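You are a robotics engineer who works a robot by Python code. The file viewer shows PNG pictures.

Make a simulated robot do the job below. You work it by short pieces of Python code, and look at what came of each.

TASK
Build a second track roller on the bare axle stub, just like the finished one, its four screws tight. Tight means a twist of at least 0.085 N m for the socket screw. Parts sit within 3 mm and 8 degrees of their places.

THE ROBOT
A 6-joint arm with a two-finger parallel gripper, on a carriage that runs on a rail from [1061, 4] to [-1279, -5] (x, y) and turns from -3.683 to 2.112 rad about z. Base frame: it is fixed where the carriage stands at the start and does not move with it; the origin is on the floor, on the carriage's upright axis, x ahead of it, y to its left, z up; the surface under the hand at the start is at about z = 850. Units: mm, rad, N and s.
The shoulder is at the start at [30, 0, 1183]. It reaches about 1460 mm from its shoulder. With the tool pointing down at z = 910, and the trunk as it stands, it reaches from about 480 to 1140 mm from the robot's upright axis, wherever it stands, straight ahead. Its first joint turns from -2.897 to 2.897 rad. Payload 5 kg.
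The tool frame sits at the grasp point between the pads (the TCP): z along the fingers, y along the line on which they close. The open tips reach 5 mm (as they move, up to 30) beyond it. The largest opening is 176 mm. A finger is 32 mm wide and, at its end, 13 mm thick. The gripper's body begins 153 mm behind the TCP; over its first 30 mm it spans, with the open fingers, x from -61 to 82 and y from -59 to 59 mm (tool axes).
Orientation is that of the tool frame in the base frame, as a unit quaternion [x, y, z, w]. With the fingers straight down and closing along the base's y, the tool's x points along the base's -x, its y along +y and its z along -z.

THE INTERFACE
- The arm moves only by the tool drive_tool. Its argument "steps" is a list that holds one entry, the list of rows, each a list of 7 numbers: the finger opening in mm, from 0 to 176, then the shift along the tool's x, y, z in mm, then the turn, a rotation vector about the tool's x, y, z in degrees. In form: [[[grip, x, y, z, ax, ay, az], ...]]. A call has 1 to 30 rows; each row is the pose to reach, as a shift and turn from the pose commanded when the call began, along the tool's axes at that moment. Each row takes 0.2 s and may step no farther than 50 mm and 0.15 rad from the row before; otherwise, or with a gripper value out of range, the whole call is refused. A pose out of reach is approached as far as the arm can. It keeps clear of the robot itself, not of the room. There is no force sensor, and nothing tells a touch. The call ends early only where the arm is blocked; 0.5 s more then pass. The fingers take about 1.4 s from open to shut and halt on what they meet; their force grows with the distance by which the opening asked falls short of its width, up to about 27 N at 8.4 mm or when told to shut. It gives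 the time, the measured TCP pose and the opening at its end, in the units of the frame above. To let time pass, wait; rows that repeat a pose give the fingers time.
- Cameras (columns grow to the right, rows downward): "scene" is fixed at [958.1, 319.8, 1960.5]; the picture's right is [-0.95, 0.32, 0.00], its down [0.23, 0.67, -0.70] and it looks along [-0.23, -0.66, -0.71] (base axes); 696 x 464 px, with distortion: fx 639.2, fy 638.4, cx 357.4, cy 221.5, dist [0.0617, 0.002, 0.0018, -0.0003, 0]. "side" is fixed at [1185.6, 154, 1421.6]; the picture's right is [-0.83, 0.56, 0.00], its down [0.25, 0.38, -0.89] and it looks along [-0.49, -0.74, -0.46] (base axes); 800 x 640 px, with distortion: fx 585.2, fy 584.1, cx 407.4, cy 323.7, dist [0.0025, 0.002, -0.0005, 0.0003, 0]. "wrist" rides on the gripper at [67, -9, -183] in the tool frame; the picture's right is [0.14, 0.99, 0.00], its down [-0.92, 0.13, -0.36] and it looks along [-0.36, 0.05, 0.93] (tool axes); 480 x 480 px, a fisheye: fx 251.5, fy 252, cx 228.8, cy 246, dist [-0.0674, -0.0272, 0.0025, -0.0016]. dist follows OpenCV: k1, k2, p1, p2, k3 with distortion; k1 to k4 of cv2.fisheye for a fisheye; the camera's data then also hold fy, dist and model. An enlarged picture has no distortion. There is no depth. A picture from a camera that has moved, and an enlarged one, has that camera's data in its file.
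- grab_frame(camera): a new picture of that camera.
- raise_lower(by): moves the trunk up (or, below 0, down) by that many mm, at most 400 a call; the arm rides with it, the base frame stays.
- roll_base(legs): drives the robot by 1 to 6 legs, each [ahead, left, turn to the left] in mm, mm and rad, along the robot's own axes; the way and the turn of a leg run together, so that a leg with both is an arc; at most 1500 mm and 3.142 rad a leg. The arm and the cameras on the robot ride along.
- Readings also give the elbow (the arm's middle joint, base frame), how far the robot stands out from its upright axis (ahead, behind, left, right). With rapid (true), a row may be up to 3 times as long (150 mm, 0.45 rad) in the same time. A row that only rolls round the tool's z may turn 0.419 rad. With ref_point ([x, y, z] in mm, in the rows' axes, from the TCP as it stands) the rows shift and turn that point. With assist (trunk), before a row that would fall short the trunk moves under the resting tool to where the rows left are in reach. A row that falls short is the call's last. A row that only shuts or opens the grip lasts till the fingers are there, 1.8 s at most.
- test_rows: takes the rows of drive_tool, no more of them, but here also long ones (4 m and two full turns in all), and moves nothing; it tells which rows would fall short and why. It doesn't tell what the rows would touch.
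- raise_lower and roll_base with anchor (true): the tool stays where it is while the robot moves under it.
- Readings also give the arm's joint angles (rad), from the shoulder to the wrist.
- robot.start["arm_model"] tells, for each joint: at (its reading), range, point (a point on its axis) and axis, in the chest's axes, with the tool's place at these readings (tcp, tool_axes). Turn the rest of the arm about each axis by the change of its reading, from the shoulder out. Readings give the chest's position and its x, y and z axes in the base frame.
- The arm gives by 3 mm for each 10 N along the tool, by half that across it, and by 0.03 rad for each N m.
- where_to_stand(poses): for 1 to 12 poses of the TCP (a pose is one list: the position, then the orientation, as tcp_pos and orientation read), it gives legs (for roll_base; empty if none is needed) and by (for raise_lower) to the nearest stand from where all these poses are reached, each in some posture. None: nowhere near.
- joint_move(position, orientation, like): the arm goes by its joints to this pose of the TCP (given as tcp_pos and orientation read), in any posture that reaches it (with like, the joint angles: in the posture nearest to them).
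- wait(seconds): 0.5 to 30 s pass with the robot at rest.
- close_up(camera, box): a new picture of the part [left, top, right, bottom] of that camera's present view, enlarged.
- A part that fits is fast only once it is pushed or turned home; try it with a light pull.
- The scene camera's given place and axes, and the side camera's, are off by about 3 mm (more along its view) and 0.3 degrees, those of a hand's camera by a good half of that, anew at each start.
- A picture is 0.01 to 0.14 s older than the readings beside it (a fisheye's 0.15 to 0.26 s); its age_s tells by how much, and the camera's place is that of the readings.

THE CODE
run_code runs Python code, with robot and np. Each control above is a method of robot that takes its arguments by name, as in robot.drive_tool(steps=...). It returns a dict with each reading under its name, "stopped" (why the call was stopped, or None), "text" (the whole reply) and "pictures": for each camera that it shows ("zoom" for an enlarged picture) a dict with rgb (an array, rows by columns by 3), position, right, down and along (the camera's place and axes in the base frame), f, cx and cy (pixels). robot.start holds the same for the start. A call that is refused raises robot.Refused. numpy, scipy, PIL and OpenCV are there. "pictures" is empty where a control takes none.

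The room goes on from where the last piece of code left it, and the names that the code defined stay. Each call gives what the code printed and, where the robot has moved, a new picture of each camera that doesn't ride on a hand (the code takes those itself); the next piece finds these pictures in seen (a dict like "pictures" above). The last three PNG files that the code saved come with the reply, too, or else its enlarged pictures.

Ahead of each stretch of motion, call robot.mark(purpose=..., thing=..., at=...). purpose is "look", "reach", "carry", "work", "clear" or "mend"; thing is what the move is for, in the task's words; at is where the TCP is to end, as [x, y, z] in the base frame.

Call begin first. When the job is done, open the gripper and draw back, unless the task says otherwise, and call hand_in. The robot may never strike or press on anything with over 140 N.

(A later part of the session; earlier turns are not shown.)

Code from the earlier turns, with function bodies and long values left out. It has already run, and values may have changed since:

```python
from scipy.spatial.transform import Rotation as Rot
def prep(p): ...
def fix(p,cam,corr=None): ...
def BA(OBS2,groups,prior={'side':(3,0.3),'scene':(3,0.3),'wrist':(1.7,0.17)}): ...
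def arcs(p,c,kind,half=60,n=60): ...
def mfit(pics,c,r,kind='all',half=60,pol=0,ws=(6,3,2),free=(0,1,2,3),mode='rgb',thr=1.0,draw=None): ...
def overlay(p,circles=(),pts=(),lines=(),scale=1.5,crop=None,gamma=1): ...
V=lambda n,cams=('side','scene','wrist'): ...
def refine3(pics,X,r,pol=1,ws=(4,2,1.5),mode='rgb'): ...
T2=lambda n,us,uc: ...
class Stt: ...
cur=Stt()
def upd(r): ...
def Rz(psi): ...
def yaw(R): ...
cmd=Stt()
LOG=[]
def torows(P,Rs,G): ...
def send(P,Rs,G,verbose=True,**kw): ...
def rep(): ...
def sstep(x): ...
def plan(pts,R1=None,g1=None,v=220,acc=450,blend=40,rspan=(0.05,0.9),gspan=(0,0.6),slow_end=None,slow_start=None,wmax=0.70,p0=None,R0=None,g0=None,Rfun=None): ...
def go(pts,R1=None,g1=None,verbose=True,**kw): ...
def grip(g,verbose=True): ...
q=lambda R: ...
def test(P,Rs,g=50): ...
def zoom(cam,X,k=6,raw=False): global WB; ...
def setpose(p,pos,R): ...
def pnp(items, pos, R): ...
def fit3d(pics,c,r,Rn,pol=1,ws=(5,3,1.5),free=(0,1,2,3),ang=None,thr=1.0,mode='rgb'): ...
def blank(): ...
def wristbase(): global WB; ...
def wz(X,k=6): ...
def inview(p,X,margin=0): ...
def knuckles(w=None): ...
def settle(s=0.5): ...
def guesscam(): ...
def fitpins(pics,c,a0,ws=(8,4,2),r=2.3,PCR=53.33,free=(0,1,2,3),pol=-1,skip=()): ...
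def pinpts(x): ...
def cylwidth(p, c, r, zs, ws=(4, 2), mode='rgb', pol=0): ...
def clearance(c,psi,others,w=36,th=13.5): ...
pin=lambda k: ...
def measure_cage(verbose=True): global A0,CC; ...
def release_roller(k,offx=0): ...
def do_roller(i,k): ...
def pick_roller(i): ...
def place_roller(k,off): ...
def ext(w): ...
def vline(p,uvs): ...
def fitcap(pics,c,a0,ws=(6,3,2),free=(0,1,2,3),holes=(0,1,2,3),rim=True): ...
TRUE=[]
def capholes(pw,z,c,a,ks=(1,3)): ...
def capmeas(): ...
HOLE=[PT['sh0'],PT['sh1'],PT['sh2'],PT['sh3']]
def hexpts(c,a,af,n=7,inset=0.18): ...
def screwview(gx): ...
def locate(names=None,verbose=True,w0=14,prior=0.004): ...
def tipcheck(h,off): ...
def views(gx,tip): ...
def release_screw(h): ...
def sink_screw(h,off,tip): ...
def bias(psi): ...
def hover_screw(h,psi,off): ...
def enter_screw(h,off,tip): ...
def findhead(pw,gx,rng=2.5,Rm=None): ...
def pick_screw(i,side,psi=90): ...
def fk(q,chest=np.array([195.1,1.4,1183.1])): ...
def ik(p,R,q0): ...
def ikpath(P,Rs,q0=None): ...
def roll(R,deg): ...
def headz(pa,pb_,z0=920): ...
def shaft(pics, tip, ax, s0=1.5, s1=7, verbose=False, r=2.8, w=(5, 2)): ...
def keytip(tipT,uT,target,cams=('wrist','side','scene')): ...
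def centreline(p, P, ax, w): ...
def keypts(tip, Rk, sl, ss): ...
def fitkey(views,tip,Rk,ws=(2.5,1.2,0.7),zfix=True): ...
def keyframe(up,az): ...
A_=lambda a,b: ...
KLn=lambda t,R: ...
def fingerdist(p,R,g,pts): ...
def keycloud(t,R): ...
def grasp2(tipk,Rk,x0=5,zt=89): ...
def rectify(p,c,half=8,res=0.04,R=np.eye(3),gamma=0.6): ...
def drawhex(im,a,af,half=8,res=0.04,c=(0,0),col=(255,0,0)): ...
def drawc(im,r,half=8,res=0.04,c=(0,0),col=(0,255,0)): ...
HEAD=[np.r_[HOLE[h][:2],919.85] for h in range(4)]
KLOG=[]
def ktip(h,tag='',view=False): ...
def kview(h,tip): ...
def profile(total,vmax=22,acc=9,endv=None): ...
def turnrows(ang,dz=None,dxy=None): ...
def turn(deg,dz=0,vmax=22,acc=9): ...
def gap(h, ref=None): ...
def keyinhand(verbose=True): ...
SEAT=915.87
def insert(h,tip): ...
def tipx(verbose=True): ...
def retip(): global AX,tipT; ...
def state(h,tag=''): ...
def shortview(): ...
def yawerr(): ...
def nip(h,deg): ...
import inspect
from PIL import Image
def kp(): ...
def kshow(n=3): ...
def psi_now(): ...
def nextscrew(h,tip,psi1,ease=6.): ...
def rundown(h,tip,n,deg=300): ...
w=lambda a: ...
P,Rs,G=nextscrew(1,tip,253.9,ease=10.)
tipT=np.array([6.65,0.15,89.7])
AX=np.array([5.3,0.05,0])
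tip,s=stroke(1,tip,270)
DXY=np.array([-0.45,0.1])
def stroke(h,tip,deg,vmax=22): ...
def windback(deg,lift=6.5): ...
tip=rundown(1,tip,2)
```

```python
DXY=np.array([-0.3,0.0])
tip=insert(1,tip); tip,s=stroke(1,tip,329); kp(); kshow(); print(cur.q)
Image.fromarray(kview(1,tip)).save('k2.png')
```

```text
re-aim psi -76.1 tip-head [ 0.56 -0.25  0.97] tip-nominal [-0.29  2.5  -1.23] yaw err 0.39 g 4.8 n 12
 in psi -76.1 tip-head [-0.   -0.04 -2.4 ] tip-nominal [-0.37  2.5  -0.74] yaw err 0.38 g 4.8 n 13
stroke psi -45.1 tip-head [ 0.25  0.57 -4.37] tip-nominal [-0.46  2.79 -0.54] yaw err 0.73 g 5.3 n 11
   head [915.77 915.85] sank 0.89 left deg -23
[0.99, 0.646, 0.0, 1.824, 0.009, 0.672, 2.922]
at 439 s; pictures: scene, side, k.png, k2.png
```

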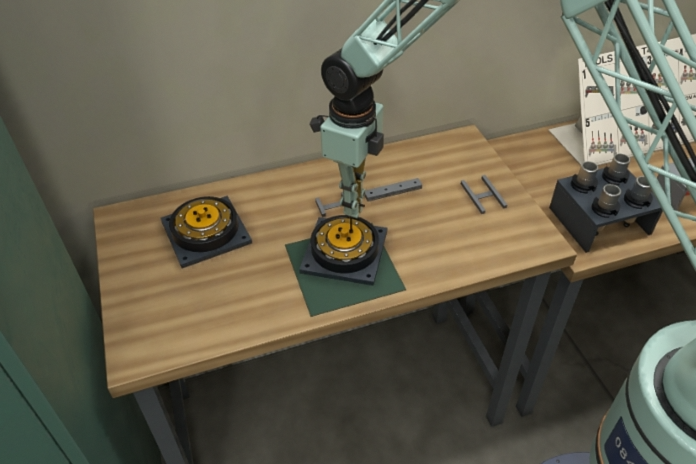

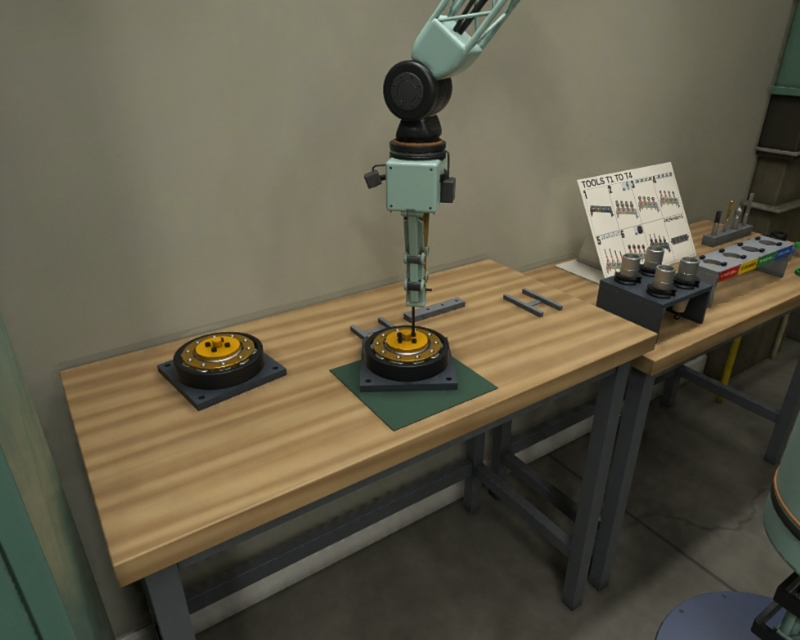

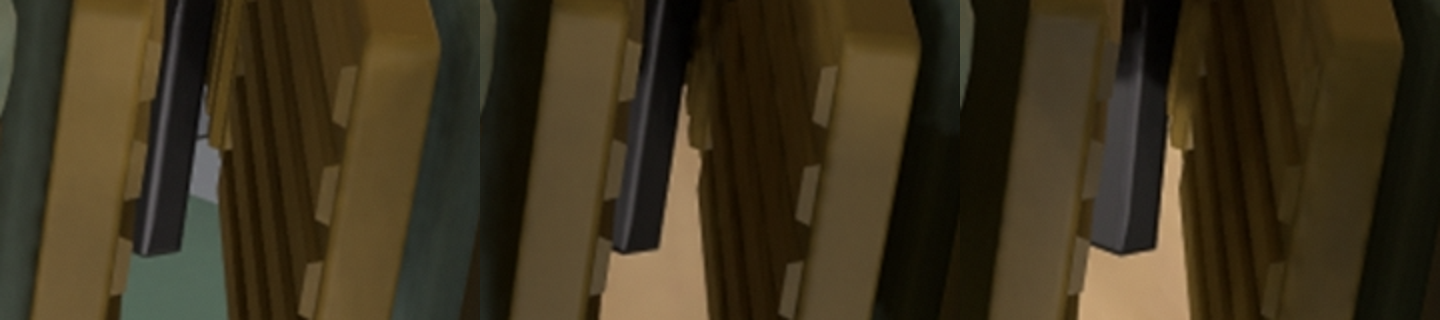

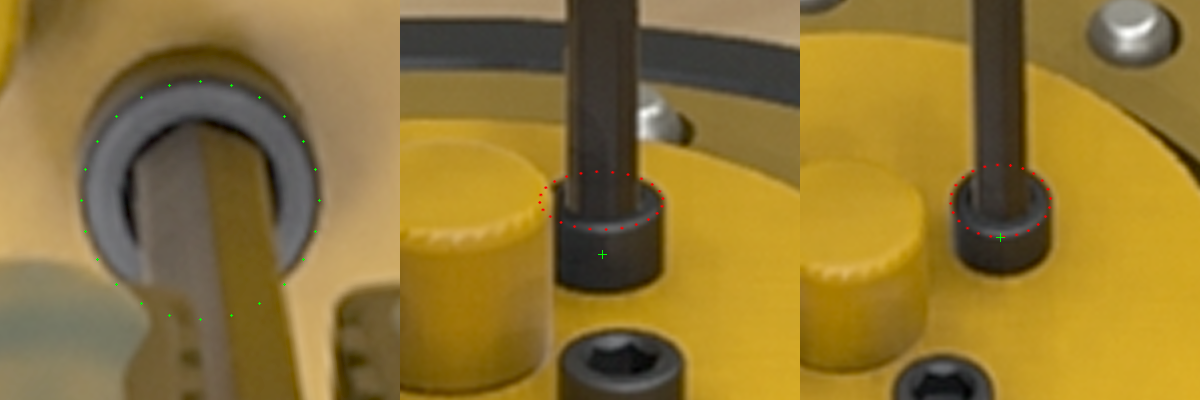

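```python
gs={round(k[7],1):(k[6],k[0],k[1]) for k in KLOG}
last=None
for T_ in TRUE:
    if T_[0]<255 or T_[0]==last: continue
    last=T_[0]
    p,R,q=T_[1],T_[2],T_[6]
    q1t=-np.arctan2(p[1],p[0]-196.)
    lag=w(np.degrees(q1t-q[6])-yaw(R)+70)
    print('t %.1f psi %6.1f'%(T_[0],yaw(R)),'lag7 %.2f'%lag,'q1 err %.2f'%np.degrees(q[0]-q1t),'q5 %.2f'%np.degrees(q[4]),'cam %.2f'%w(yaw(T_[5])-yaw(R)),gs.get(round(T_[0],1)))
blank()
```

```text
t 257.0 psi  -16.1 lag7 -0.08 q1 err 1.84 q5 0.00 cam 0.02 (5.0, '300', 0)
t 261.8 psi  -76.1 lag7 -1.29 q1 err 1.73 q5 -0.29 cam -0.07 (5.0, 'back', 0)
t 263.4 psi  -76.1 lag7 -0.83 q1 err 1.73 q5 -0.29 cam 0.41 (5.0, ' in', 0)
t 268.2 psi  -16.1 lag7 0.55 q1 err 1.84 q5 0.11 cam 0.57 (5.0, 'stroke', 0)
t 273.0 psi  -76.1 lag7 -1.12 q1 err 1.73 q5 -0.17 cam 0.01 (5.0, 'back', 0)
t 273.9 psi  -76.1 lag7 -1.14 q1 err 1.75 q5 -0.17 cam -0.07 (5.0, ' re-aim', 0)
t 275.5 psi  -76.1 lag7 -1.15 q1 err 1.76 q5 -0.17 cam -0.04 (5.0, ' in', 0)
t 280.2 psi  -16.1 lag7 0.29 q1 err 1.70 q5 -0.29 cam 0.81 (5.0, 'stroke', 0)
t 285.2 psi  -76.1 lag7 -0.92 q1 err 1.82 q5 -0.11 cam -0.03 (5.0, 'back', 0)
t 287.1 psi  -76.1 lag7 -0.46 q1 err 1.82 q5 0.00 cam 0.38 (5.0, ' in', 0)
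t 291.8 psi  -16.1 lag7 0.12 q1 err 1.82 q5 -0.17 cam 0.46 (5.0, 'stroke', 0)
t 296.6 psi  -76.1 lag7 -0.63 q1 err 1.82 q5 -0.11 cam -0.22 (5.0, 'now', 0)
t 298.4 psi  -76.1 lag7 -0.52 q1 err 1.82 q5 0.00 cam 0.32 (5.0, ' in', 0)
t 302.1 psi   78.9 lag7 0.36 q1 err 1.80 q5 -0.11 cam 0.42 (5.0, 'stroke', 0)
t 303.8 psi   63.9 lag7 0.35 q1 err 1.86 q5 0.00 cam 0.26 (5.0, 'nip', 0)
t 305.0 psi   53.9 lag7 0.46 q1 err 1.72 q5 -0.11 cam 0.38 (5.0, 'nip', 0)
t 306.2 psi   45.9 lag7 0.80 q1 err 1.82 q5 0.11 cam 0.48 (5.0, 'nip', 0)
t 307.6 psi   37.9 lag7 0.89 q1 err 1.93 q5 0.29 cam 0.45 (5.0, 'nip', 0)
t 308.9 psi   29.9 lag7 0.30 q1 err 1.82 q5 -0.11 cam 0.24 (5.0, 'nip', 0)
t 310.2 psi   21.9 lag7 0.15 q1 err 1.71 q5 -0.29 cam 0.35 (5.0, 'nip', 0)
t 311.6 psi   11.9 lag7 0.45 q1 err 1.73 q5 -0.11 cam 0.45 (5.1, 'nip', 0)
t 312.9 psi    5.9 lag7 0.53 q1 err 1.87 q5 0.00 cam 0.40 (5.1, 'nip', 0)
t 314.2 psi   -4.1 lag7 0.40 q1 err 1.79 q5 0.11 cam 0.30 (5.1, 'nip', 0)
t 315.6 psi  -19.1 lag7 0.43 q1 err 1.86 q5 0.29 cam 0.29 (5.7, 'nip', 0)
t 320.8 psi  -76.1 lag7 -2.97 q1 err 1.86 q5 0.00 cam -0.04 (4.8, 'aim', 2)
t 321.9 psi  -76.1 lag7 -2.30 q1 err 1.82 q5 0.00 cam 0.02 (4.8, ' re-aim', 2)
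t 323.6 psi  -76.1 lag7 -2.30 q1 err 1.94 q5 0.00 cam 0.43 (4.8, ' in', 2)
t 328.3 psi  -16.1 lag7 -1.37 q1 err 1.99 q5 0.00 cam 0.53 (4.8, 'stroke', 2)
t 333.1 psi  -76.1 lag7 -2.25 q1 err 1.94 q5 0.11 cam -0.17 (4.8, 'back', 2)
t 335.1 psi  -76.1 lag7 -2.28 q1 err 1.98 q5 0.17 cam 0.36 (4.8, ' in', 2)
t 339.9 psi  -16.1 lag7 -1.81 q1 err 1.91 q5 -0.11 cam 0.43 (4.8, 'stroke', 2)
t 344.7 psi  -76.1 lag7 -3.14 q1 err 1.75 q5 -0.17 cam -0.06 (4.8, 'back', 2)
t 346.3 psi  -76.1 lag7 -2.31 q1 err 1.84 q5 0.00 cam 0.41 (4.8, ' in', 2)
t 351.3 psi  -16.1 lag7 -1.45 q1 err 1.83 q5 -0.11 cam 0.57 (4.8, 'stroke', 2)
t 356.1 psi  -76.1 lag7 -2.94 q1 err 1.84 q5 -0.11 cam -0.01 (4.8, 'back', 2)
t 357.1 psi  -76.1 lag7 -3.12 q1 err 1.90 q5 -0.11 cam -0.07 (4.8, ' re-aim', 2)
t 358.8 psi  -76.1 lag7 -3.01 q1 err 1.91 q5 -0.11 cam -0.04 (4.8, ' in', 2)
t 363.4 psi  -16.1 lag7 -2.67 q1 err 1.74 q5 -0.52 cam -0.09 (4.8, 'stroke', 2)
t 368.3 psi  -76.1 lag7 -2.50 q1 err 1.91 q5 0.00 cam -0.12 (4.8, 'back', 2)
t 369.2 psi  -76.1 lag7 -2.46 q1 err 1.87 q5 0.00 cam 0.32 (4.8, ' re-aim', 2)
t 370.7 psi  -76.1 lag7 -2.76 q1 err 1.77 q5 -0.17 cam 0.30 (4.8, ' in', 2)
t 375.2 psi   -6.1 lag7 -1.23 q1 err 1.87 q5 0.17 cam 0.42 (5.1, 'stroke', 2)
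t 376.7 psi  -19.1 lag7 -1.03 q1 err 1.84 q5 0.17 cam 0.80 (5.8, 'nip', 2)
t 378.0 psi  -22.1 lag7 -0.74 q1 err 1.97 q5 0.40 cam 0.81 (5.8, 'nip', 2)
t 379.2 psi  -32.1 lag7 -0.62 q1 err 2.05 q5 0.69 cam 0.93 (5.9, 'nip', 2)
t 384.1 psi -106.1 lag7 0.36 q1 err 1.84 q5 -0.11 cam -0.06 (4.8, 'hover', 1)
t 385.0 psi -106.1 lag7 0.42 q1 err 1.89 q5 -0.11 cam 0.22 (4.8, ' re-aim', 1)
t 386.4 psi -106.1 lag7 0.62 q1 err 1.86 q5 0.11 cam 0.23 (4.8, ' in', 1)
t 387.4 psi -106.1 lag7 0.61 q1 err 1.88 q5 0.11 cam 0.23 (4.8, ' ease', 1)
t 391.8 psi  -16.1 lag7 1.98 q1 err 1.90 q5 0.00 cam 0.52 (4.8, 'stroke', 1)
t 396.7 psi  -76.1 lag7 0.90 q1 err 1.89 q5 -0.11 cam -0.15 (4.8, 'back', 1)
t 398.5 psi  -76.1 lag7 0.82 q1 err 1.86 q5 -0.11 cam 0.27 (4.8, ' in', 1)
t 403.2 psi  -16.1 lag7 2.24 q1 err 1.87 q5 0.11 cam 0.76 (4.8, 'stroke', 1)
t 408.2 psi  -76.1 lag7 0.25 q1 err 1.80 q5 -0.29 cam -0.07 (4.8, 'back', 1)
t 409.7 psi  -76.1 lag7 0.96 q1 err 1.83 q5 -0.17 cam 0.42 (4.8, ' in', 1)
t 414.6 psi  -16.1 lag7 2.07 q1 err 1.87 q5 0.00 cam 0.64 (4.8, 'stroke', 1)
t 419.5 psi  -76.1 lag7 1.08 q1 err 1.77 q5 -0.11 cam -0.17 (4.8, 'back', 1)
t 421.1 psi  -76.1 lag7 1.39 q1 err 1.92 q5 0.11 cam 0.40 (4.8, ' in', 1)
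t 426.0 psi  -16.1 lag7 1.98 q1 err 1.90 q5 0.00 cam 0.65 (4.8, 'stroke', 1)
t 430.9 psi  -76.1 lag7 0.70 q1 err 1.92 q5 -0.11 cam -0.09 (4.8, 'back', 1)
t 432.1 psi  -76.1 lag7 1.02 q1 err 1.89 q5 -0.11 cam 0.39 (4.8, ' re-aim', 1)
t 433.5 psi  -76.1 lag7 1.04 q1 err 1.87 q5 -0.11 cam 0.38 (4.8, ' in', 1)
t 438.5 psi  -45.1 lag7 2.38 q1 err 2.02 q5 0.52 cam 0.73 (5.3, 'stroke', 1)
at 439 s; pictures: none, as the robot has not moved
```

```python
last=None
for T_ in TRUE:
    if T_[0]<255 or T_[0]==last: continue
    last=T_[0]
    p,R,q=T_[1],T_[2],np.array(T_[6]); k=gs.get(round(T_[0],1))
    if k is None or k[1] not in ('stroke','nip','300'): continue
    qt=ik(p,R,q); e=np.degrees(q-qt)
    Rm=T_[5]; rv=np.degrees(Rot.from_matrix(Rm@R.T).as_rotvec())
    print('psi %6.1f'%yaw(R),'joint err',np.round(e[[0,1,3,4,5,6]],2),'cam rot',np.round(rv,2),'pos',np.round(T_[4]-p,1),k)
blank()
```

```text
psi  -16.1 joint err [ 0.05 -0.05 -0.01  0.    0.02  0.15] cam rot [0.08 0.39 0.02] pos [-0.7  1.5 -0.5] (5.0, '300', 0)
psi  -16.1 joint err [ 0.05  0.08  0.    0.12  0.   -0.48] cam rot [0.04 0.27 0.57] pos [-0.6  1.4 -1.5] (5.0, 'stroke', 0)
psi  -16.1 joint err [-0.1   0.13 -0.08 -0.28  0.15 -0.28] cam rot [0.01 0.56 0.81] pos [-0.   1.1 -0.9] (5.0, 'stroke', 0)
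psi  -16.1 joint err [ 0.02  0.03  0.09 -0.17 -0.04 -0.11] cam rot [0.07 0.5  0.46] pos [-0.8  1.1 -1.4] (5.0, 'stroke', 0)
psi   78.9 joint err [ 0.02  0.1  -0.06 -0.11  0.22 -0.22] cam rot [0.22 0.32 0.42] pos [ 0.4 -0.3 -0.8] (5.0, 'stroke', 0)
psi   63.9 joint err [ 0.07 -0.06  0.06  0.   -0.09 -0.09] cam rot [0.03 0.24 0.26] pos [-0.   0.1 -0.9] (5.0, 'nip', 0)
psi   53.9 joint err [-0.07 -0.01 -0.06 -0.11  0.1  -0.15] cam rot [-0.01  0.34  0.38] pos [ 0.2  0.1 -0.9] (5.0, 'nip', 0)
psi   45.9 joint err [ 0.03  0.03  0.01  0.12  0.04 -0.46] cam rot [-0.02  0.23  0.48] pos [-0.1  0.3 -0.8] (5.0, 'nip', 0)
psi   37.9 joint err [ 0.14 -0.04 -0.1   0.29  0.1  -0.54] cam rot [0.09 0.22 0.45] pos [-0.3  0.2 -0.9] (5.0, 'nip', 0)
psi   29.9 joint err [ 0.03  0.01  0.02 -0.11  0.05  0.05] cam rot [-0.05  0.38  0.24] pos [-0.1  0.4 -0.9] (5.0, 'nip', 0)
psi   21.9 joint err [-0.08 -0.    0.03 -0.28 -0.06  0.18] cam rot [-0.11  0.45  0.35] pos [-0.1  0.8 -0.8] (5.0, 'nip', 0)
psi   11.9 joint err [-0.06  0.05 -0.1  -0.11  0.19 -0.16] cam rot [0.02 0.48 0.45] pos [-0.2  0.9 -0.7] (5.1, 'nip', 0)
psi    5.9 joint err [ 0.07  0.08 -0.11  0.    0.12 -0.28] cam rot [0.23 0.12 0.39] pos [-0.8  0.6 -0.7] (5.1, 'nip', 0)
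psi   -4.1 joint err [-0.01  0.01  0.01  0.12  0.01 -0.23] cam rot [-0.07  0.46  0.3 ] pos [-0.2  1.4 -0.6] (5.1, 'nip', 0)
psi  -19.1 joint err [ 0.07  0.07 -0.02  0.29  0.2  -0.4 ] cam rot [0.25 0.33 0.29] pos [-0.1  1.4 -0.8] (5.7, 'nip', 0)
psi  -16.1 joint err [ 0.14  0.05 -0.13  0.    0.16 -0.51] cam rot [0.28 0.39 0.52] pos [-0.8  1.1 -1. ] (4.8, 'stroke', 2)
psi  -16.1 joint err [ 0.05 -0.02 -0.01 -0.11  0.17 -0.14] cam rot [0.1  0.35 0.43] pos [-0.5  1.2 -0.2] (4.8, 'stroke', 2)
psi  -16.1 joint err [-0.02  0.1  -0.03 -0.11  0.19 -0.35] cam rot [0.15 0.46 0.57] pos [-0.5  1.5 -0.7] (4.8, 'stroke', 2)
psi  -16.1 joint err [-0.12 -0.06  0.1  -0.51 -0.36  0.84] cam rot [-0.35  0.43 -0.09] pos [0.5 0.9 0.3] (4.8, 'stroke', 2)
psi   -6.1 joint err [ 0.01  0.04 -0.07  0.17  0.22 -0.42] cam rot [0.23 0.18 0.42] pos [-0.1  1.7  0.5] (5.1, 'stroke', 2)
psi  -19.1 joint err [-0.02  0.1  -0.43  0.17  0.7  -0.78] cam rot [0.51 0.54 0.8 ] pos [0.6 1.8 0.4] (5.8, 'nip', 2)
psi  -22.1 joint err [ 0.12 -0.01 -0.23  0.4   0.55 -1.1 ] cam rot [0.5  0.3  0.81] pos [0.4 1.7 0.4] (5.8, 'nip', 2)
psi  -32.1 joint err [ 0.19  0.02 -0.13  0.69  0.3  -1.38] cam rot [0.51 0.09 0.93] pos [0.5 2.1 0.4] (5.9, 'nip', 2)
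psi  -16.1 joint err [ 0.03  0.02 -0.03  0.    0.15 -0.35] cam rot [0.13 0.39 0.52] pos [-0.2  1.3 -0.4] (4.8, 'stroke', 1)
psi  -16.1 joint err [ 0.   -0.02  0.05  0.12 -0.17 -0.66] cam rot [0.02 0.25 0.76] pos [-0.2  1.5 -0.7] (4.8, 'stroke', 1)
psi  -16.1 joint err [ 0.   -0.07  0.24  0.   -0.26 -0.49] cam rot [0.01 0.4  0.64] pos [ 0.1  1.5 -0.5] (4.8, 'stroke', 1)
psi  -16.1 joint err [ 0.04 -0.05  0.    0.    0.02 -0.36] cam rot [0.16 0.47 0.65] pos [-0.3  1.3 -0.3] (4.8, 'stroke', 1)
psi  -45.1 joint err [ 0.16 -0.01  0.07  0.52 -0.03 -1.11] cam rot [0.38 0.15 0.73] pos [-0.3  2.1 -0.5] (5.3, 'stroke', 1)
at 439 s; pictures: none, as the robot has not moved
```

```python
print(yaw(cmd.R),cur.g,cur.t)
tip=ktip(1,'now')
OFF=np.array([0.2,2.6,-0.8])
P,Rs,G=nextscrew(3,tip,253.9,ease=8.)
print(np.round([p+R@tipT+OFF for p,R in zip(P,Rs)],1)[[0,3,6,7,10,-4,-3,-2,-1]])
send(P,Rs,G,verbose=False,rapid=True); settle()
tip=ktip(3,'hover'); tip=retip(); print('tipT',tipT,'tip-head',tip-HEAD[3],cur.q)
im=keyinhand()
Image.fromarray(kview(3,tip)).save('k2.png')
print([gap(h) for h in range(4)])
```

```text
-45.10000000000024 5.3 438.5
now psi -45.1 tip-head [ 0.25  0.57 -4.37] tip-nominal [-0.45  2.79 -0.54] yaw err 0.73 g 5.3 n 11
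[[ 645.5 -630.4  911.2]
 [ 645.5 -630.4  918.2]
 [ 646.2 -629.   928.9]
 [ 648.5 -627.9  930.7]
 [ 663.4 -623.5  930.7]
 [ 678.5 -621.4  930.3]
 [ 678.7 -621.9  927.9]
 [ 679.1 -622.3  925. ]
 [ 679.4 -622.4  923.5]]
hover psi -106.1 tip-head [0.08 1.   3.41] tip-nominal [ 0.28  3.6  -0.99] yaw err -0.06 g 4.8 n 10
  tip dx -0.08 score 0.39
tipT [ 5.76  0.15 89.7 ] tip-head [0.06 0.93 3.41] [0.937, 0.649, 0.0, 1.78, 0.0, 0.714, -2.222]
key fit: n [(45, 0), (0, 0), (23, 0)] med 0.028 tip [ 678.94 -621.97  923.33] up [1.77 2.1 ] short az 73.9
key in tool: tip [ 6.38  0.48 89.7 ] axis deg [2.63 0.76]
[array([915.72, 915.98]), array([915.77, 915.91]), array([915.78, 915.8 ]), array([919.7 , 919.94])]
at 444 s; pictures: scene, side, k2.png
```

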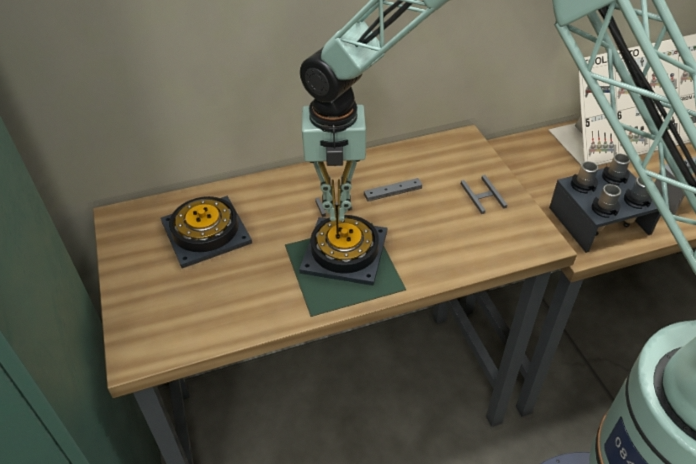

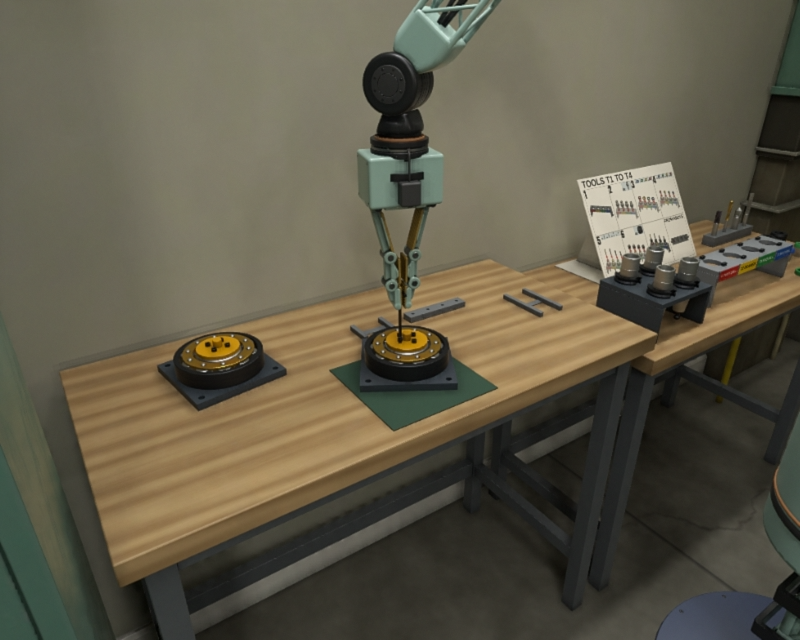

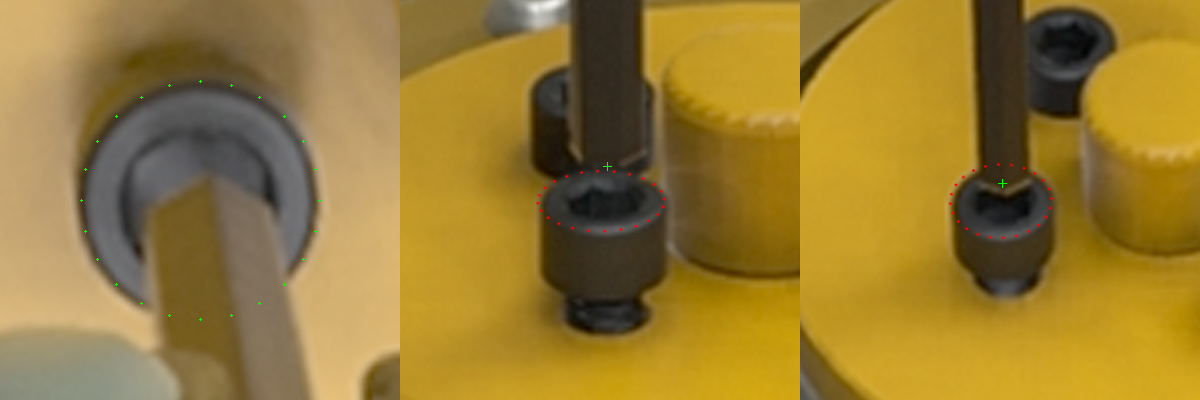

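```python
HEAD[3][2]=919.84; HEAD[3][1]+=0.15; DXY=np.array([-0.2,0.05])
robot.mark(purpose='work',thing='socket screw',at=[float(x) for x in cmd.p+[0,0,-7]])
tip=cur.pm+cur.Rm@tipT
tip=insert(3,tip); tip,s=stroke(3,tip,270); assert 0.55<s<0.9
windback(300,7.6); settle(); tip=ktip(3,'back'); tip=retip()
tip=rundown(3,tip,1)
print(tipT,tip-HEAD[3])
Image.fromarray(kview(3,tip)).save('k2.png')
```

```text
in psi -106.1 tip-head [ 0.08 -0.35 -3.84] tip-nominal [ 0.35  3.13 -1.93] yaw err 0.40 g 4.8 n 13
stroke psi -16.1 tip-head [ 0.35 -0.43 -3.95] tip-nominal [-1.01  2.18 -1.22] yaw err 0.51 g 4.8 n 12
   head [919.17 919.23] sank 0.64 left deg 1199
back psi -76.1 tip-head [ 0.23 -0.57  3.47] tip-nominal [-0.25  2.99 -1.41] yaw err -0.05 g 4.8 n 12
  tip dx -0.64 score 0.60
 in psi -76.1 tip-head [ 0.02 -0.01 -2.51] tip-nominal [-0.35  3.07 -1.02] yaw err 0.38 g 4.8 n 12
stroke psi -16.1 tip-head [-0.35 -0.27 -4.72] tip-nominal [-1.59  1.86 -1.18] yaw err 0.14 g 4.8 n 12
   head [918.35 918.41] sank 0.82 left deg 902
back psi -76.1 tip-head [-0.17 -0.47  2.69] tip-nominal [-0.53  2.61 -1.36] yaw err 0.07 g 4.8 n 12
  tip dx 0.06 score 0.59
[ 5.48  0.15 89.7 ] [-0.12 -0.67  2.69]
at 466 s; pictures: scene, side, k2.png
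```

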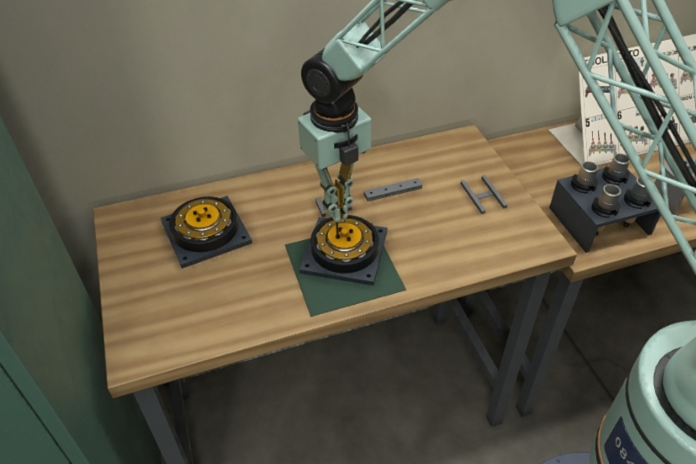

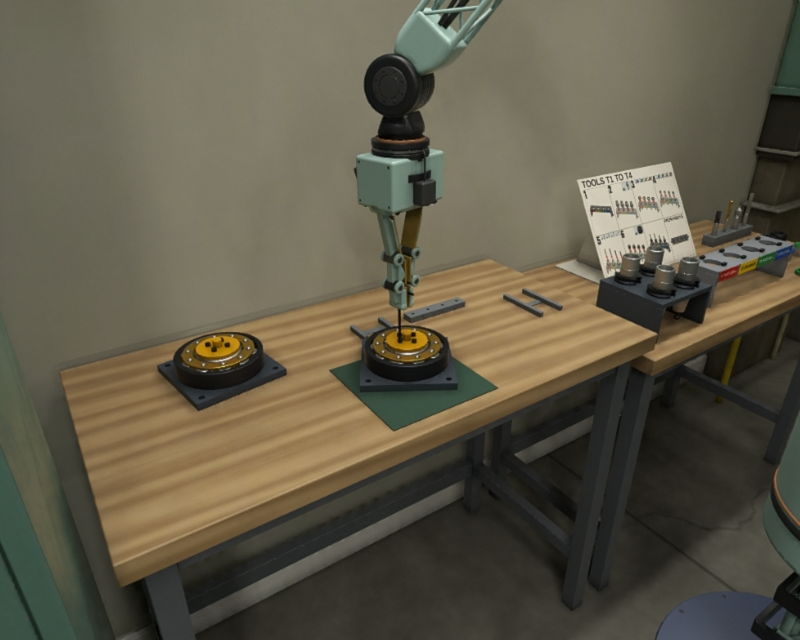

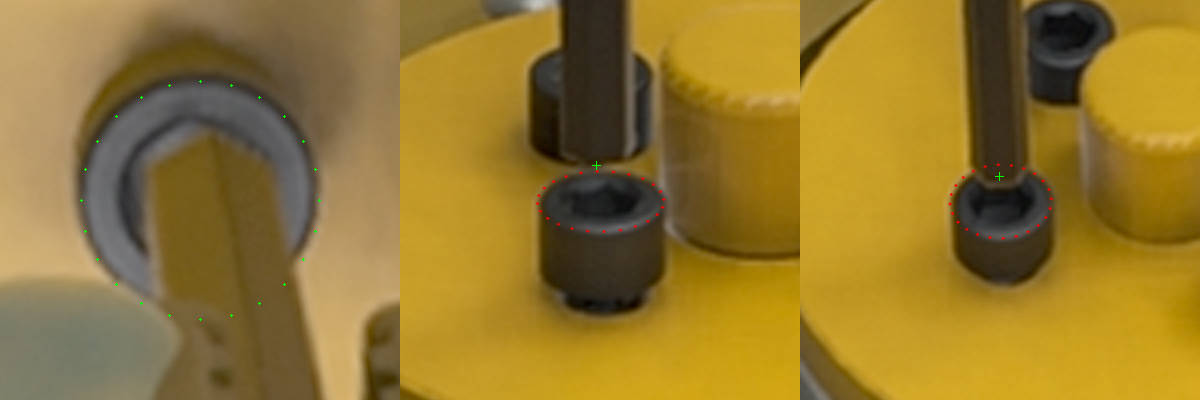

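```python
DXY=np.array([0.,0.1])
tip=rundown(3,tip,2)
print(tipT,tip-HEAD[3])
Image.fromarray(kview(3,tip)).save('k2.png')
R_=roll(cmd.R,331); qt=ik(cmd.p+cmd.R@AX-R_@AX,R_,np.r_[cur.q[:6],2.9]); print(qt)
```

```text
in psi -76.1 tip-head [ 0.09  0.1  -2.29] tip-nominal [-0.42  2.81 -0.76] yaw err -0.01 g 4.8 n 12
stroke psi -16.1 tip-head [ 0.34 -0.1  -4.57] tip-nominal [-1.26  1.61 -0.86] yaw err 0.61 g 4.8 n 12
   head [917.44 917.48] sank 0.91 left deg 574
back psi -76.1 tip-head [ 0.14 -0.5   1.77] tip-nominal [-0.38  2.21 -2.12] yaw err -0.05 g 4.8 n 12
  tip dx -0.62 score 0.55
 in psi -76.1 tip-head [-0.08  0.01 -2.39] tip-nominal [-0.48  2.27 -1.61] yaw err 0.30 g 4.8 n 12
stroke psi -16.1 tip-head [ 0.41  0.24 -4.35] tip-nominal [-1.07  1.5  -1.35] yaw err 0.56 g 4.8 n 12
   head [916.61 916.77] sank 0.77 left deg 295
back psi -76.1 tip-head [0.76 0.5  3.41] tip-nominal [ 0.35  2.75 -1.19] yaw err 0.04 g 4.8 n 12
  tip dx -0.66 score 0.54
[ 4.5   0.15 89.7 ] [0.63 0.99 3.41]
[ 0.94  0.65  0.    1.78 -0.    0.71  3.02]
at 488 s; pictures: scene, side, k2.png
```

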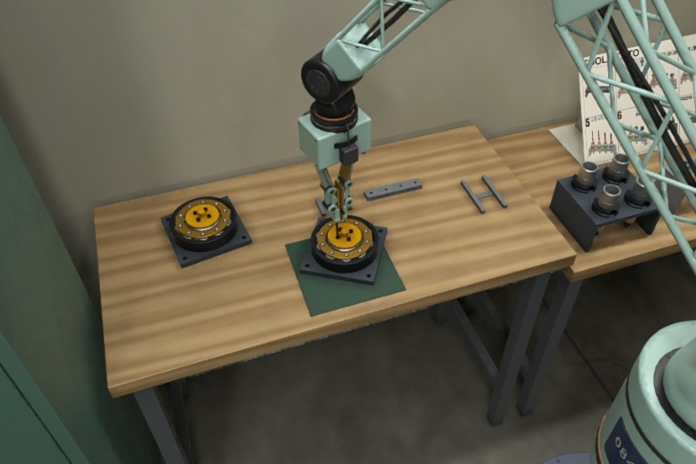

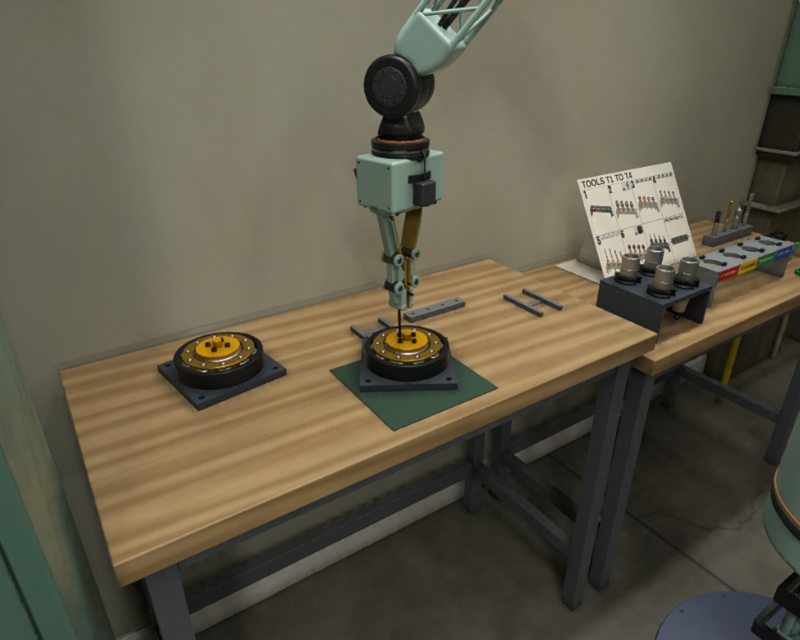

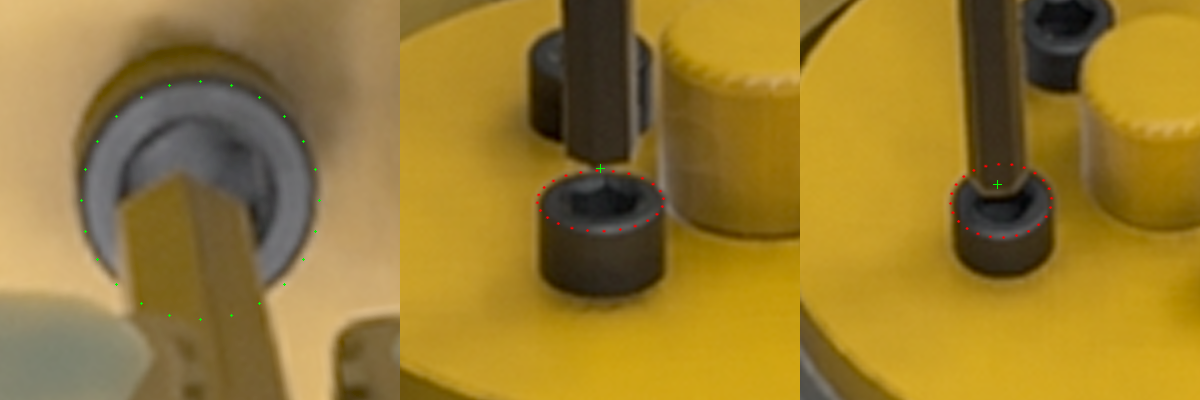

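```python
DXY=np.array([-0.35,0.0])
tip=insert(3,tip)
for deg in (329,328,327,326):
    ang=profile(deg,22,9); P,Rs,G=turnrows(np.r_[0,ang])
    r=robot.test_rows(steps=[torows(P,Rs,G)],rapid=True) if False else None
    qt=ik(P[-1],Rs[-1],np.r_[cur.q[:6],2.9]); print(deg,qt[6])
    if qt[6]<2.975: break
tip,s=stroke(3,tip,deg); kp(); kshow(); print(cur.q, np.degrees(np.array(cur.q)-ik(cmd.p,cmd.R,cur.q)))
Image.fromarray(kview(3,tip)).save('k2.png')
```

```text
re-aim psi -76.1 tip-head [-0.25  0.32  0.95] tip-nominal [ 0.01  2.93 -1.24] yaw err -0.03 g 4.8 n 12
 in psi -76.1 tip-head [-0.07  0.05 -2.55] tip-nominal [-0.02  2.93 -0.89] yaw err -0.03 g 4.8 n 12
329 2.985401688504845
328 2.9678794455461075
stroke psi -44.1 tip-head [-0.44  0.8  -4.67] tip-nominal [-0.69  3.35 -0.94] yaw err 0.99 g 5.2 n 12
   head [915.74 915.96] sank 0.84 left deg -8
[0.946, 0.66, 0.0, 1.792, 0.007, 0.689, 2.946] [ 0.13 -0.07  0.    0.23  0.4  -0.19 -1.23]
at 496 s; pictures: scene, side, k.png, k2.png
```

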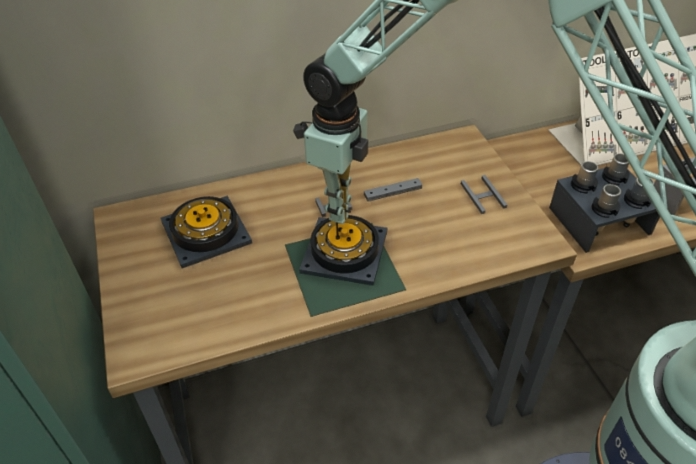

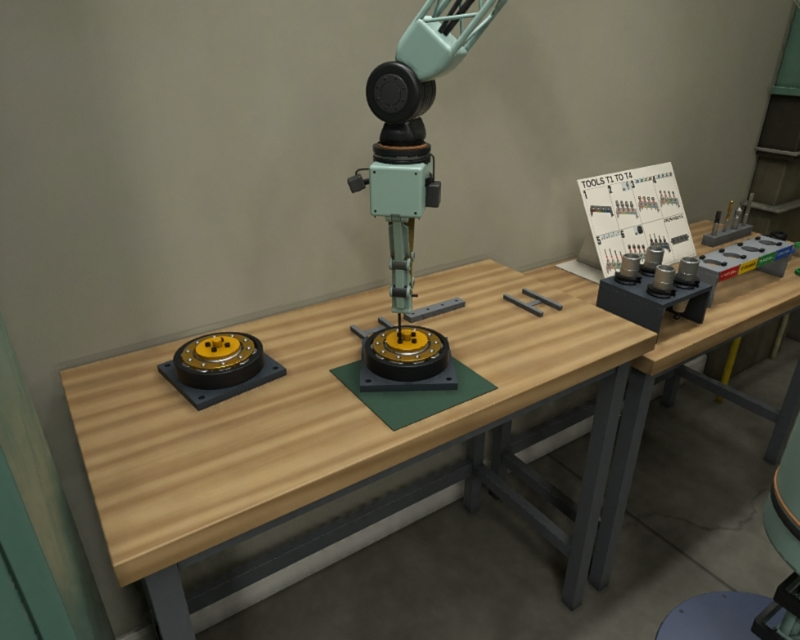

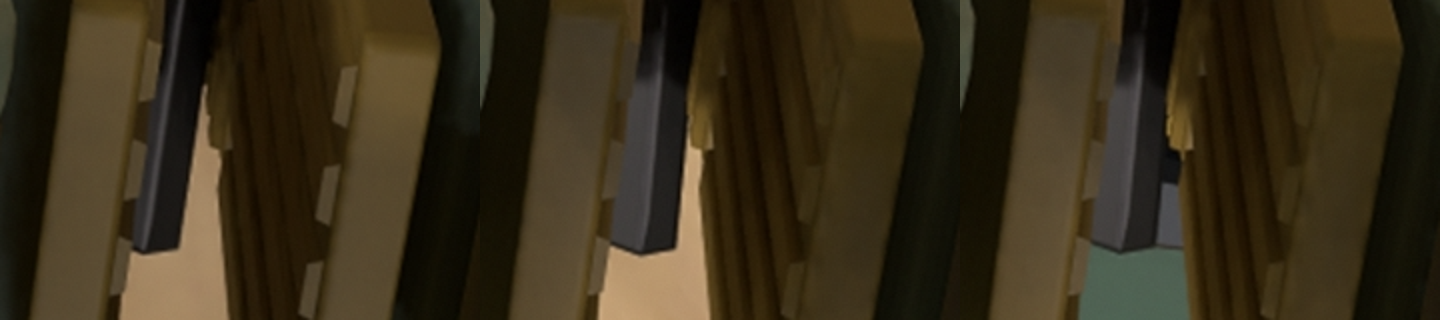

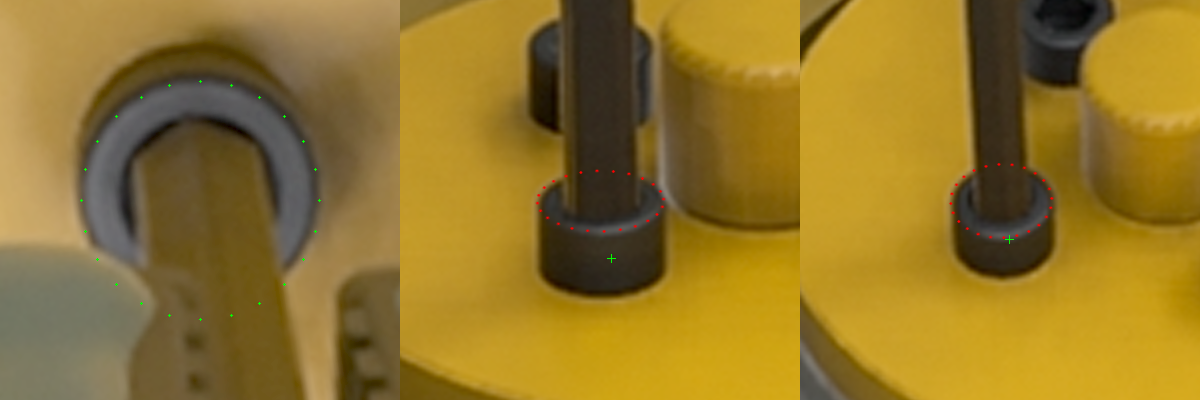

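```python
np.set_printoptions(precision=3,suppress=True,linewidth=160)
for n in ('INS','PK','G2','PPICK','RPICK','RINS','KE','KC','KU','KV','HOL'):
    print(n,globals().get(n))
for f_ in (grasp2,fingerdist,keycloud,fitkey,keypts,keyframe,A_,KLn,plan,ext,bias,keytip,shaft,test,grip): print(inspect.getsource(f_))
i0=[i for i,L in enumerate(LOG) if abs(L[1][2,2])<0.9]
print(i0)
for i in range(i0[0]-2,i0[-1]+9):
    L=LOG[i]; print(i,L[0].round(1),'z',L[1][:,2].round(2),'x',L[1][:,0].round(2),'g',L[2],L[5],'q',np.round(L[6],2))
```

```text
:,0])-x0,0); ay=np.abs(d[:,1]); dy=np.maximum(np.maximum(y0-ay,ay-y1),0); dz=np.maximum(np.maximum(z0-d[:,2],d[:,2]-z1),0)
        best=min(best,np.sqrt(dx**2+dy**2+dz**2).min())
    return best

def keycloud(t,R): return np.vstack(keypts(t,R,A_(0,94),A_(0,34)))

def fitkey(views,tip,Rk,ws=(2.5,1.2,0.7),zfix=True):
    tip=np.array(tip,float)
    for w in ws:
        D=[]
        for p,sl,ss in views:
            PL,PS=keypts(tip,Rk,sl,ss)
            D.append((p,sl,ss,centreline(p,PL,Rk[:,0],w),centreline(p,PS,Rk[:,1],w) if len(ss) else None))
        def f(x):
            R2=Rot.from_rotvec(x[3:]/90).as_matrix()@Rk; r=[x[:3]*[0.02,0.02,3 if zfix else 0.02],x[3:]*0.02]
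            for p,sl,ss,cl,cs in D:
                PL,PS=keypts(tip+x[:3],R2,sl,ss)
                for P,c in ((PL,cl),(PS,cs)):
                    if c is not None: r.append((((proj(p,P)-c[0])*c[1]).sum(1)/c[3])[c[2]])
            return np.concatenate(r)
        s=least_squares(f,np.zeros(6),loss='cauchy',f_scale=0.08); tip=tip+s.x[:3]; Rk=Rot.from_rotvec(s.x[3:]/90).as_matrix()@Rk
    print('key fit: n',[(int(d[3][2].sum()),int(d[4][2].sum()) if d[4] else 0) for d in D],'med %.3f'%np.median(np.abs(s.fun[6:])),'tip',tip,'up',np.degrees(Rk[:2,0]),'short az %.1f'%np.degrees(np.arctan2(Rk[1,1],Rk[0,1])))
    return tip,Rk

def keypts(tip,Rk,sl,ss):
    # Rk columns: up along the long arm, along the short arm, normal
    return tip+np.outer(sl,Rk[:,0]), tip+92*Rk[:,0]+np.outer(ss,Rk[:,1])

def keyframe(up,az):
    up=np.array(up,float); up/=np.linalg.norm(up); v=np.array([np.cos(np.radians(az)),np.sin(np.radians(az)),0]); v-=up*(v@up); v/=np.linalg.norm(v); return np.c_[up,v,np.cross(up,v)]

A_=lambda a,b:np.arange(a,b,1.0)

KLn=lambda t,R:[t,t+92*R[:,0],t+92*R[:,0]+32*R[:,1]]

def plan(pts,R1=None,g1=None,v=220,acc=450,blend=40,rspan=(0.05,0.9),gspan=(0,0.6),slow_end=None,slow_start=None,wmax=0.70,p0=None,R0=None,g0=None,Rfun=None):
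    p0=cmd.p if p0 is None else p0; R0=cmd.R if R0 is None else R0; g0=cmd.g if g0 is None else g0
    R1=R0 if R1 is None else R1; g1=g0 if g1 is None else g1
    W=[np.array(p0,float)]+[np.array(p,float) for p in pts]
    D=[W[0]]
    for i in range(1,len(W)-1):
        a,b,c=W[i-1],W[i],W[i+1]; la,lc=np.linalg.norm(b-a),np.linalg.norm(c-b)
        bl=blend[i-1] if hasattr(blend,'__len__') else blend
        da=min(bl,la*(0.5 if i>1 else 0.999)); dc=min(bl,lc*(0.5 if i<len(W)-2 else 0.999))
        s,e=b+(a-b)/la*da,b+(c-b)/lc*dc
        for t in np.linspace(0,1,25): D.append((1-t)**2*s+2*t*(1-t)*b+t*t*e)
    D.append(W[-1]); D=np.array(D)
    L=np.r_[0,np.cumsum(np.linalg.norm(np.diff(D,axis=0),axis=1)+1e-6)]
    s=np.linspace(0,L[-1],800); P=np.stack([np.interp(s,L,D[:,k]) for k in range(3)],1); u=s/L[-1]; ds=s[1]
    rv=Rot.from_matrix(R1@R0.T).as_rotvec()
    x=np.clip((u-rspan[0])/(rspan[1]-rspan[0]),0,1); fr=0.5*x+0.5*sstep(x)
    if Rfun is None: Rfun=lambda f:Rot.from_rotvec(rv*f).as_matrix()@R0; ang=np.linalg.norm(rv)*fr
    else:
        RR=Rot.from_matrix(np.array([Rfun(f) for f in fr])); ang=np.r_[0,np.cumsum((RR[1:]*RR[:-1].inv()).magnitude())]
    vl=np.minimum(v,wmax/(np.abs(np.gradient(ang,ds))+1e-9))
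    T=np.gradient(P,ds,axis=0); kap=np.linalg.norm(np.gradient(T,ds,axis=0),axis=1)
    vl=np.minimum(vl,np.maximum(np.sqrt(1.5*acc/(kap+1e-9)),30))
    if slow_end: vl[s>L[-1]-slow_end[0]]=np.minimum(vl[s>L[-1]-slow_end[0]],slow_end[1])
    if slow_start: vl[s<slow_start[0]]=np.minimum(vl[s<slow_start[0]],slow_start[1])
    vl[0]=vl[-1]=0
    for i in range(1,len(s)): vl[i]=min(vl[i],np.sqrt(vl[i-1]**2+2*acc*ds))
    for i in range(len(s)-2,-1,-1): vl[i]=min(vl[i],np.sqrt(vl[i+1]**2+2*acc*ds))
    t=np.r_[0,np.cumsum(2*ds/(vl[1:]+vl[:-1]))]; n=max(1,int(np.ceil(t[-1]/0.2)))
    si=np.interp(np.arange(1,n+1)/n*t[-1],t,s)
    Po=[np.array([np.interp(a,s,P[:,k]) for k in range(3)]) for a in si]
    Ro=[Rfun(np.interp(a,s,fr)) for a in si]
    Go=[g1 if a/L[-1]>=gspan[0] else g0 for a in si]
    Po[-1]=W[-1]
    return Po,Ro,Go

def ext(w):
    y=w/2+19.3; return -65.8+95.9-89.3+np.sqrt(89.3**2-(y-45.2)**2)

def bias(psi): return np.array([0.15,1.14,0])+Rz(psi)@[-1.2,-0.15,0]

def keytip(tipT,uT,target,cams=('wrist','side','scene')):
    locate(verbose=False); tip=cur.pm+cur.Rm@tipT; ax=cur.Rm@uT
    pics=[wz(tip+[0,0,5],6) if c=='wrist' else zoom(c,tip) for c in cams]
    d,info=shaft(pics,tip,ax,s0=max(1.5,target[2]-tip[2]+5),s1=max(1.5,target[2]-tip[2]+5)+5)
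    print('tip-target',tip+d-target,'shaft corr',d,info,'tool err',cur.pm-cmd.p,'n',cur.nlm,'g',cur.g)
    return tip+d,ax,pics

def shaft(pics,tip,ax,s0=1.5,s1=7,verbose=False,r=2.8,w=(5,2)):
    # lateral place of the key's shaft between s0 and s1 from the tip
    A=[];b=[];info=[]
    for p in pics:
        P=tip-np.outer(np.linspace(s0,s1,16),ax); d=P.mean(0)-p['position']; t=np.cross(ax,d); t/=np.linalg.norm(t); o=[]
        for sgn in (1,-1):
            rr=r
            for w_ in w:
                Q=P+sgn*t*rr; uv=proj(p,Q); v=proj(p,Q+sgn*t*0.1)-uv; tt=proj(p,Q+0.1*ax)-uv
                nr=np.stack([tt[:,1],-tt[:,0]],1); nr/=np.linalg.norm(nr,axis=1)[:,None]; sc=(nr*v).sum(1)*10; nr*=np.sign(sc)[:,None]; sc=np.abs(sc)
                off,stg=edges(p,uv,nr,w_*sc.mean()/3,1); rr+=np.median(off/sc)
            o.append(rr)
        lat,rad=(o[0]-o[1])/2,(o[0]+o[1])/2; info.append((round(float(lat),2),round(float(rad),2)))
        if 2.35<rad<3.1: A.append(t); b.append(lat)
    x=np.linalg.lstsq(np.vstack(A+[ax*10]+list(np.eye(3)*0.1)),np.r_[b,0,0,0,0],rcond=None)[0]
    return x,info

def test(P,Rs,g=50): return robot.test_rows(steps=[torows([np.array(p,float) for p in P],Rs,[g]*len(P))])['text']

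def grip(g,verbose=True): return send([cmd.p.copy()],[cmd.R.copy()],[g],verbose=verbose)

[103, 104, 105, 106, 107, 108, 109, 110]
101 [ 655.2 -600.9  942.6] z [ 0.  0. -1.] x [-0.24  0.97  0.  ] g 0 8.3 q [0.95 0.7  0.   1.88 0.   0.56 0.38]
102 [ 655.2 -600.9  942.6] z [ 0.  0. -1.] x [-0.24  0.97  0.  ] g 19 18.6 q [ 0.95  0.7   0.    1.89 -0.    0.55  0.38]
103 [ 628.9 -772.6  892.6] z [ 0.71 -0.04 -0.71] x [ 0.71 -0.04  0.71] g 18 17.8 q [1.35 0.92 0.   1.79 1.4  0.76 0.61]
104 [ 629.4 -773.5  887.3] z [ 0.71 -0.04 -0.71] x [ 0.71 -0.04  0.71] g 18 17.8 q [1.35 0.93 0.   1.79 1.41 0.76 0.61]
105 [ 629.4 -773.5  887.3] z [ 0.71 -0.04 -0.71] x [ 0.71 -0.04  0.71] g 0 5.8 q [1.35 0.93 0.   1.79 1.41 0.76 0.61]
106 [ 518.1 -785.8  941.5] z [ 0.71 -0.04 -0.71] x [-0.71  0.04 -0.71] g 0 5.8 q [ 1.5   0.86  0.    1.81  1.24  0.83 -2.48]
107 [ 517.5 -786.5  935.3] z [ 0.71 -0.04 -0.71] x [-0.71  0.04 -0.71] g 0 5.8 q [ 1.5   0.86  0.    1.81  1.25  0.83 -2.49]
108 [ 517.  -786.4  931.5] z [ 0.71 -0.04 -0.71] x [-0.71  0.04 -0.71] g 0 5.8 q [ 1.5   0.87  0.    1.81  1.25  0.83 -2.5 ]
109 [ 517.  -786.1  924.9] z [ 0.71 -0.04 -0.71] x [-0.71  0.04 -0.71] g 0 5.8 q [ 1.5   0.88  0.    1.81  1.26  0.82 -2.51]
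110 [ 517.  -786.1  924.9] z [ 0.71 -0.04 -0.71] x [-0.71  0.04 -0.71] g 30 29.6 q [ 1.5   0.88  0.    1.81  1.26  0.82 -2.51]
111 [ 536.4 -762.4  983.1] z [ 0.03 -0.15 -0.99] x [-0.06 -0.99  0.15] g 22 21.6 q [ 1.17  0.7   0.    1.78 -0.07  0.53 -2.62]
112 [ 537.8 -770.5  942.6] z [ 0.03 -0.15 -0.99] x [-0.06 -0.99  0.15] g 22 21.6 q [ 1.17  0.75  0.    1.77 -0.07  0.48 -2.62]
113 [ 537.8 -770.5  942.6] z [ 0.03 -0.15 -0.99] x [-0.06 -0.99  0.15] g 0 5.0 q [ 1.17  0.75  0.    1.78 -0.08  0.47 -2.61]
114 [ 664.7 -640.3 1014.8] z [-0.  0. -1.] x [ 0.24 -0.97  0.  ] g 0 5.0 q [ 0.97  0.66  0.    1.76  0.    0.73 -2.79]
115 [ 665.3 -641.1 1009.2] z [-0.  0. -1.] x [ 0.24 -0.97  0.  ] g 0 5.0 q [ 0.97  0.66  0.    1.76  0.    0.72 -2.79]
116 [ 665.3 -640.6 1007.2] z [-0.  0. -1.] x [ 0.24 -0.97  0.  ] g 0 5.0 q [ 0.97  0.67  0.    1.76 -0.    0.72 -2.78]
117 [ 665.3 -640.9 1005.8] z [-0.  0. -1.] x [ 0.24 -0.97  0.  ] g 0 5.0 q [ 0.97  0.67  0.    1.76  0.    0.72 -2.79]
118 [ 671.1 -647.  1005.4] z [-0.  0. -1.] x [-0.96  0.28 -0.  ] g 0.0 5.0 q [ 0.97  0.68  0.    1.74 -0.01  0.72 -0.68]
at 496 s; pictures: none, as the robot has not moved
```

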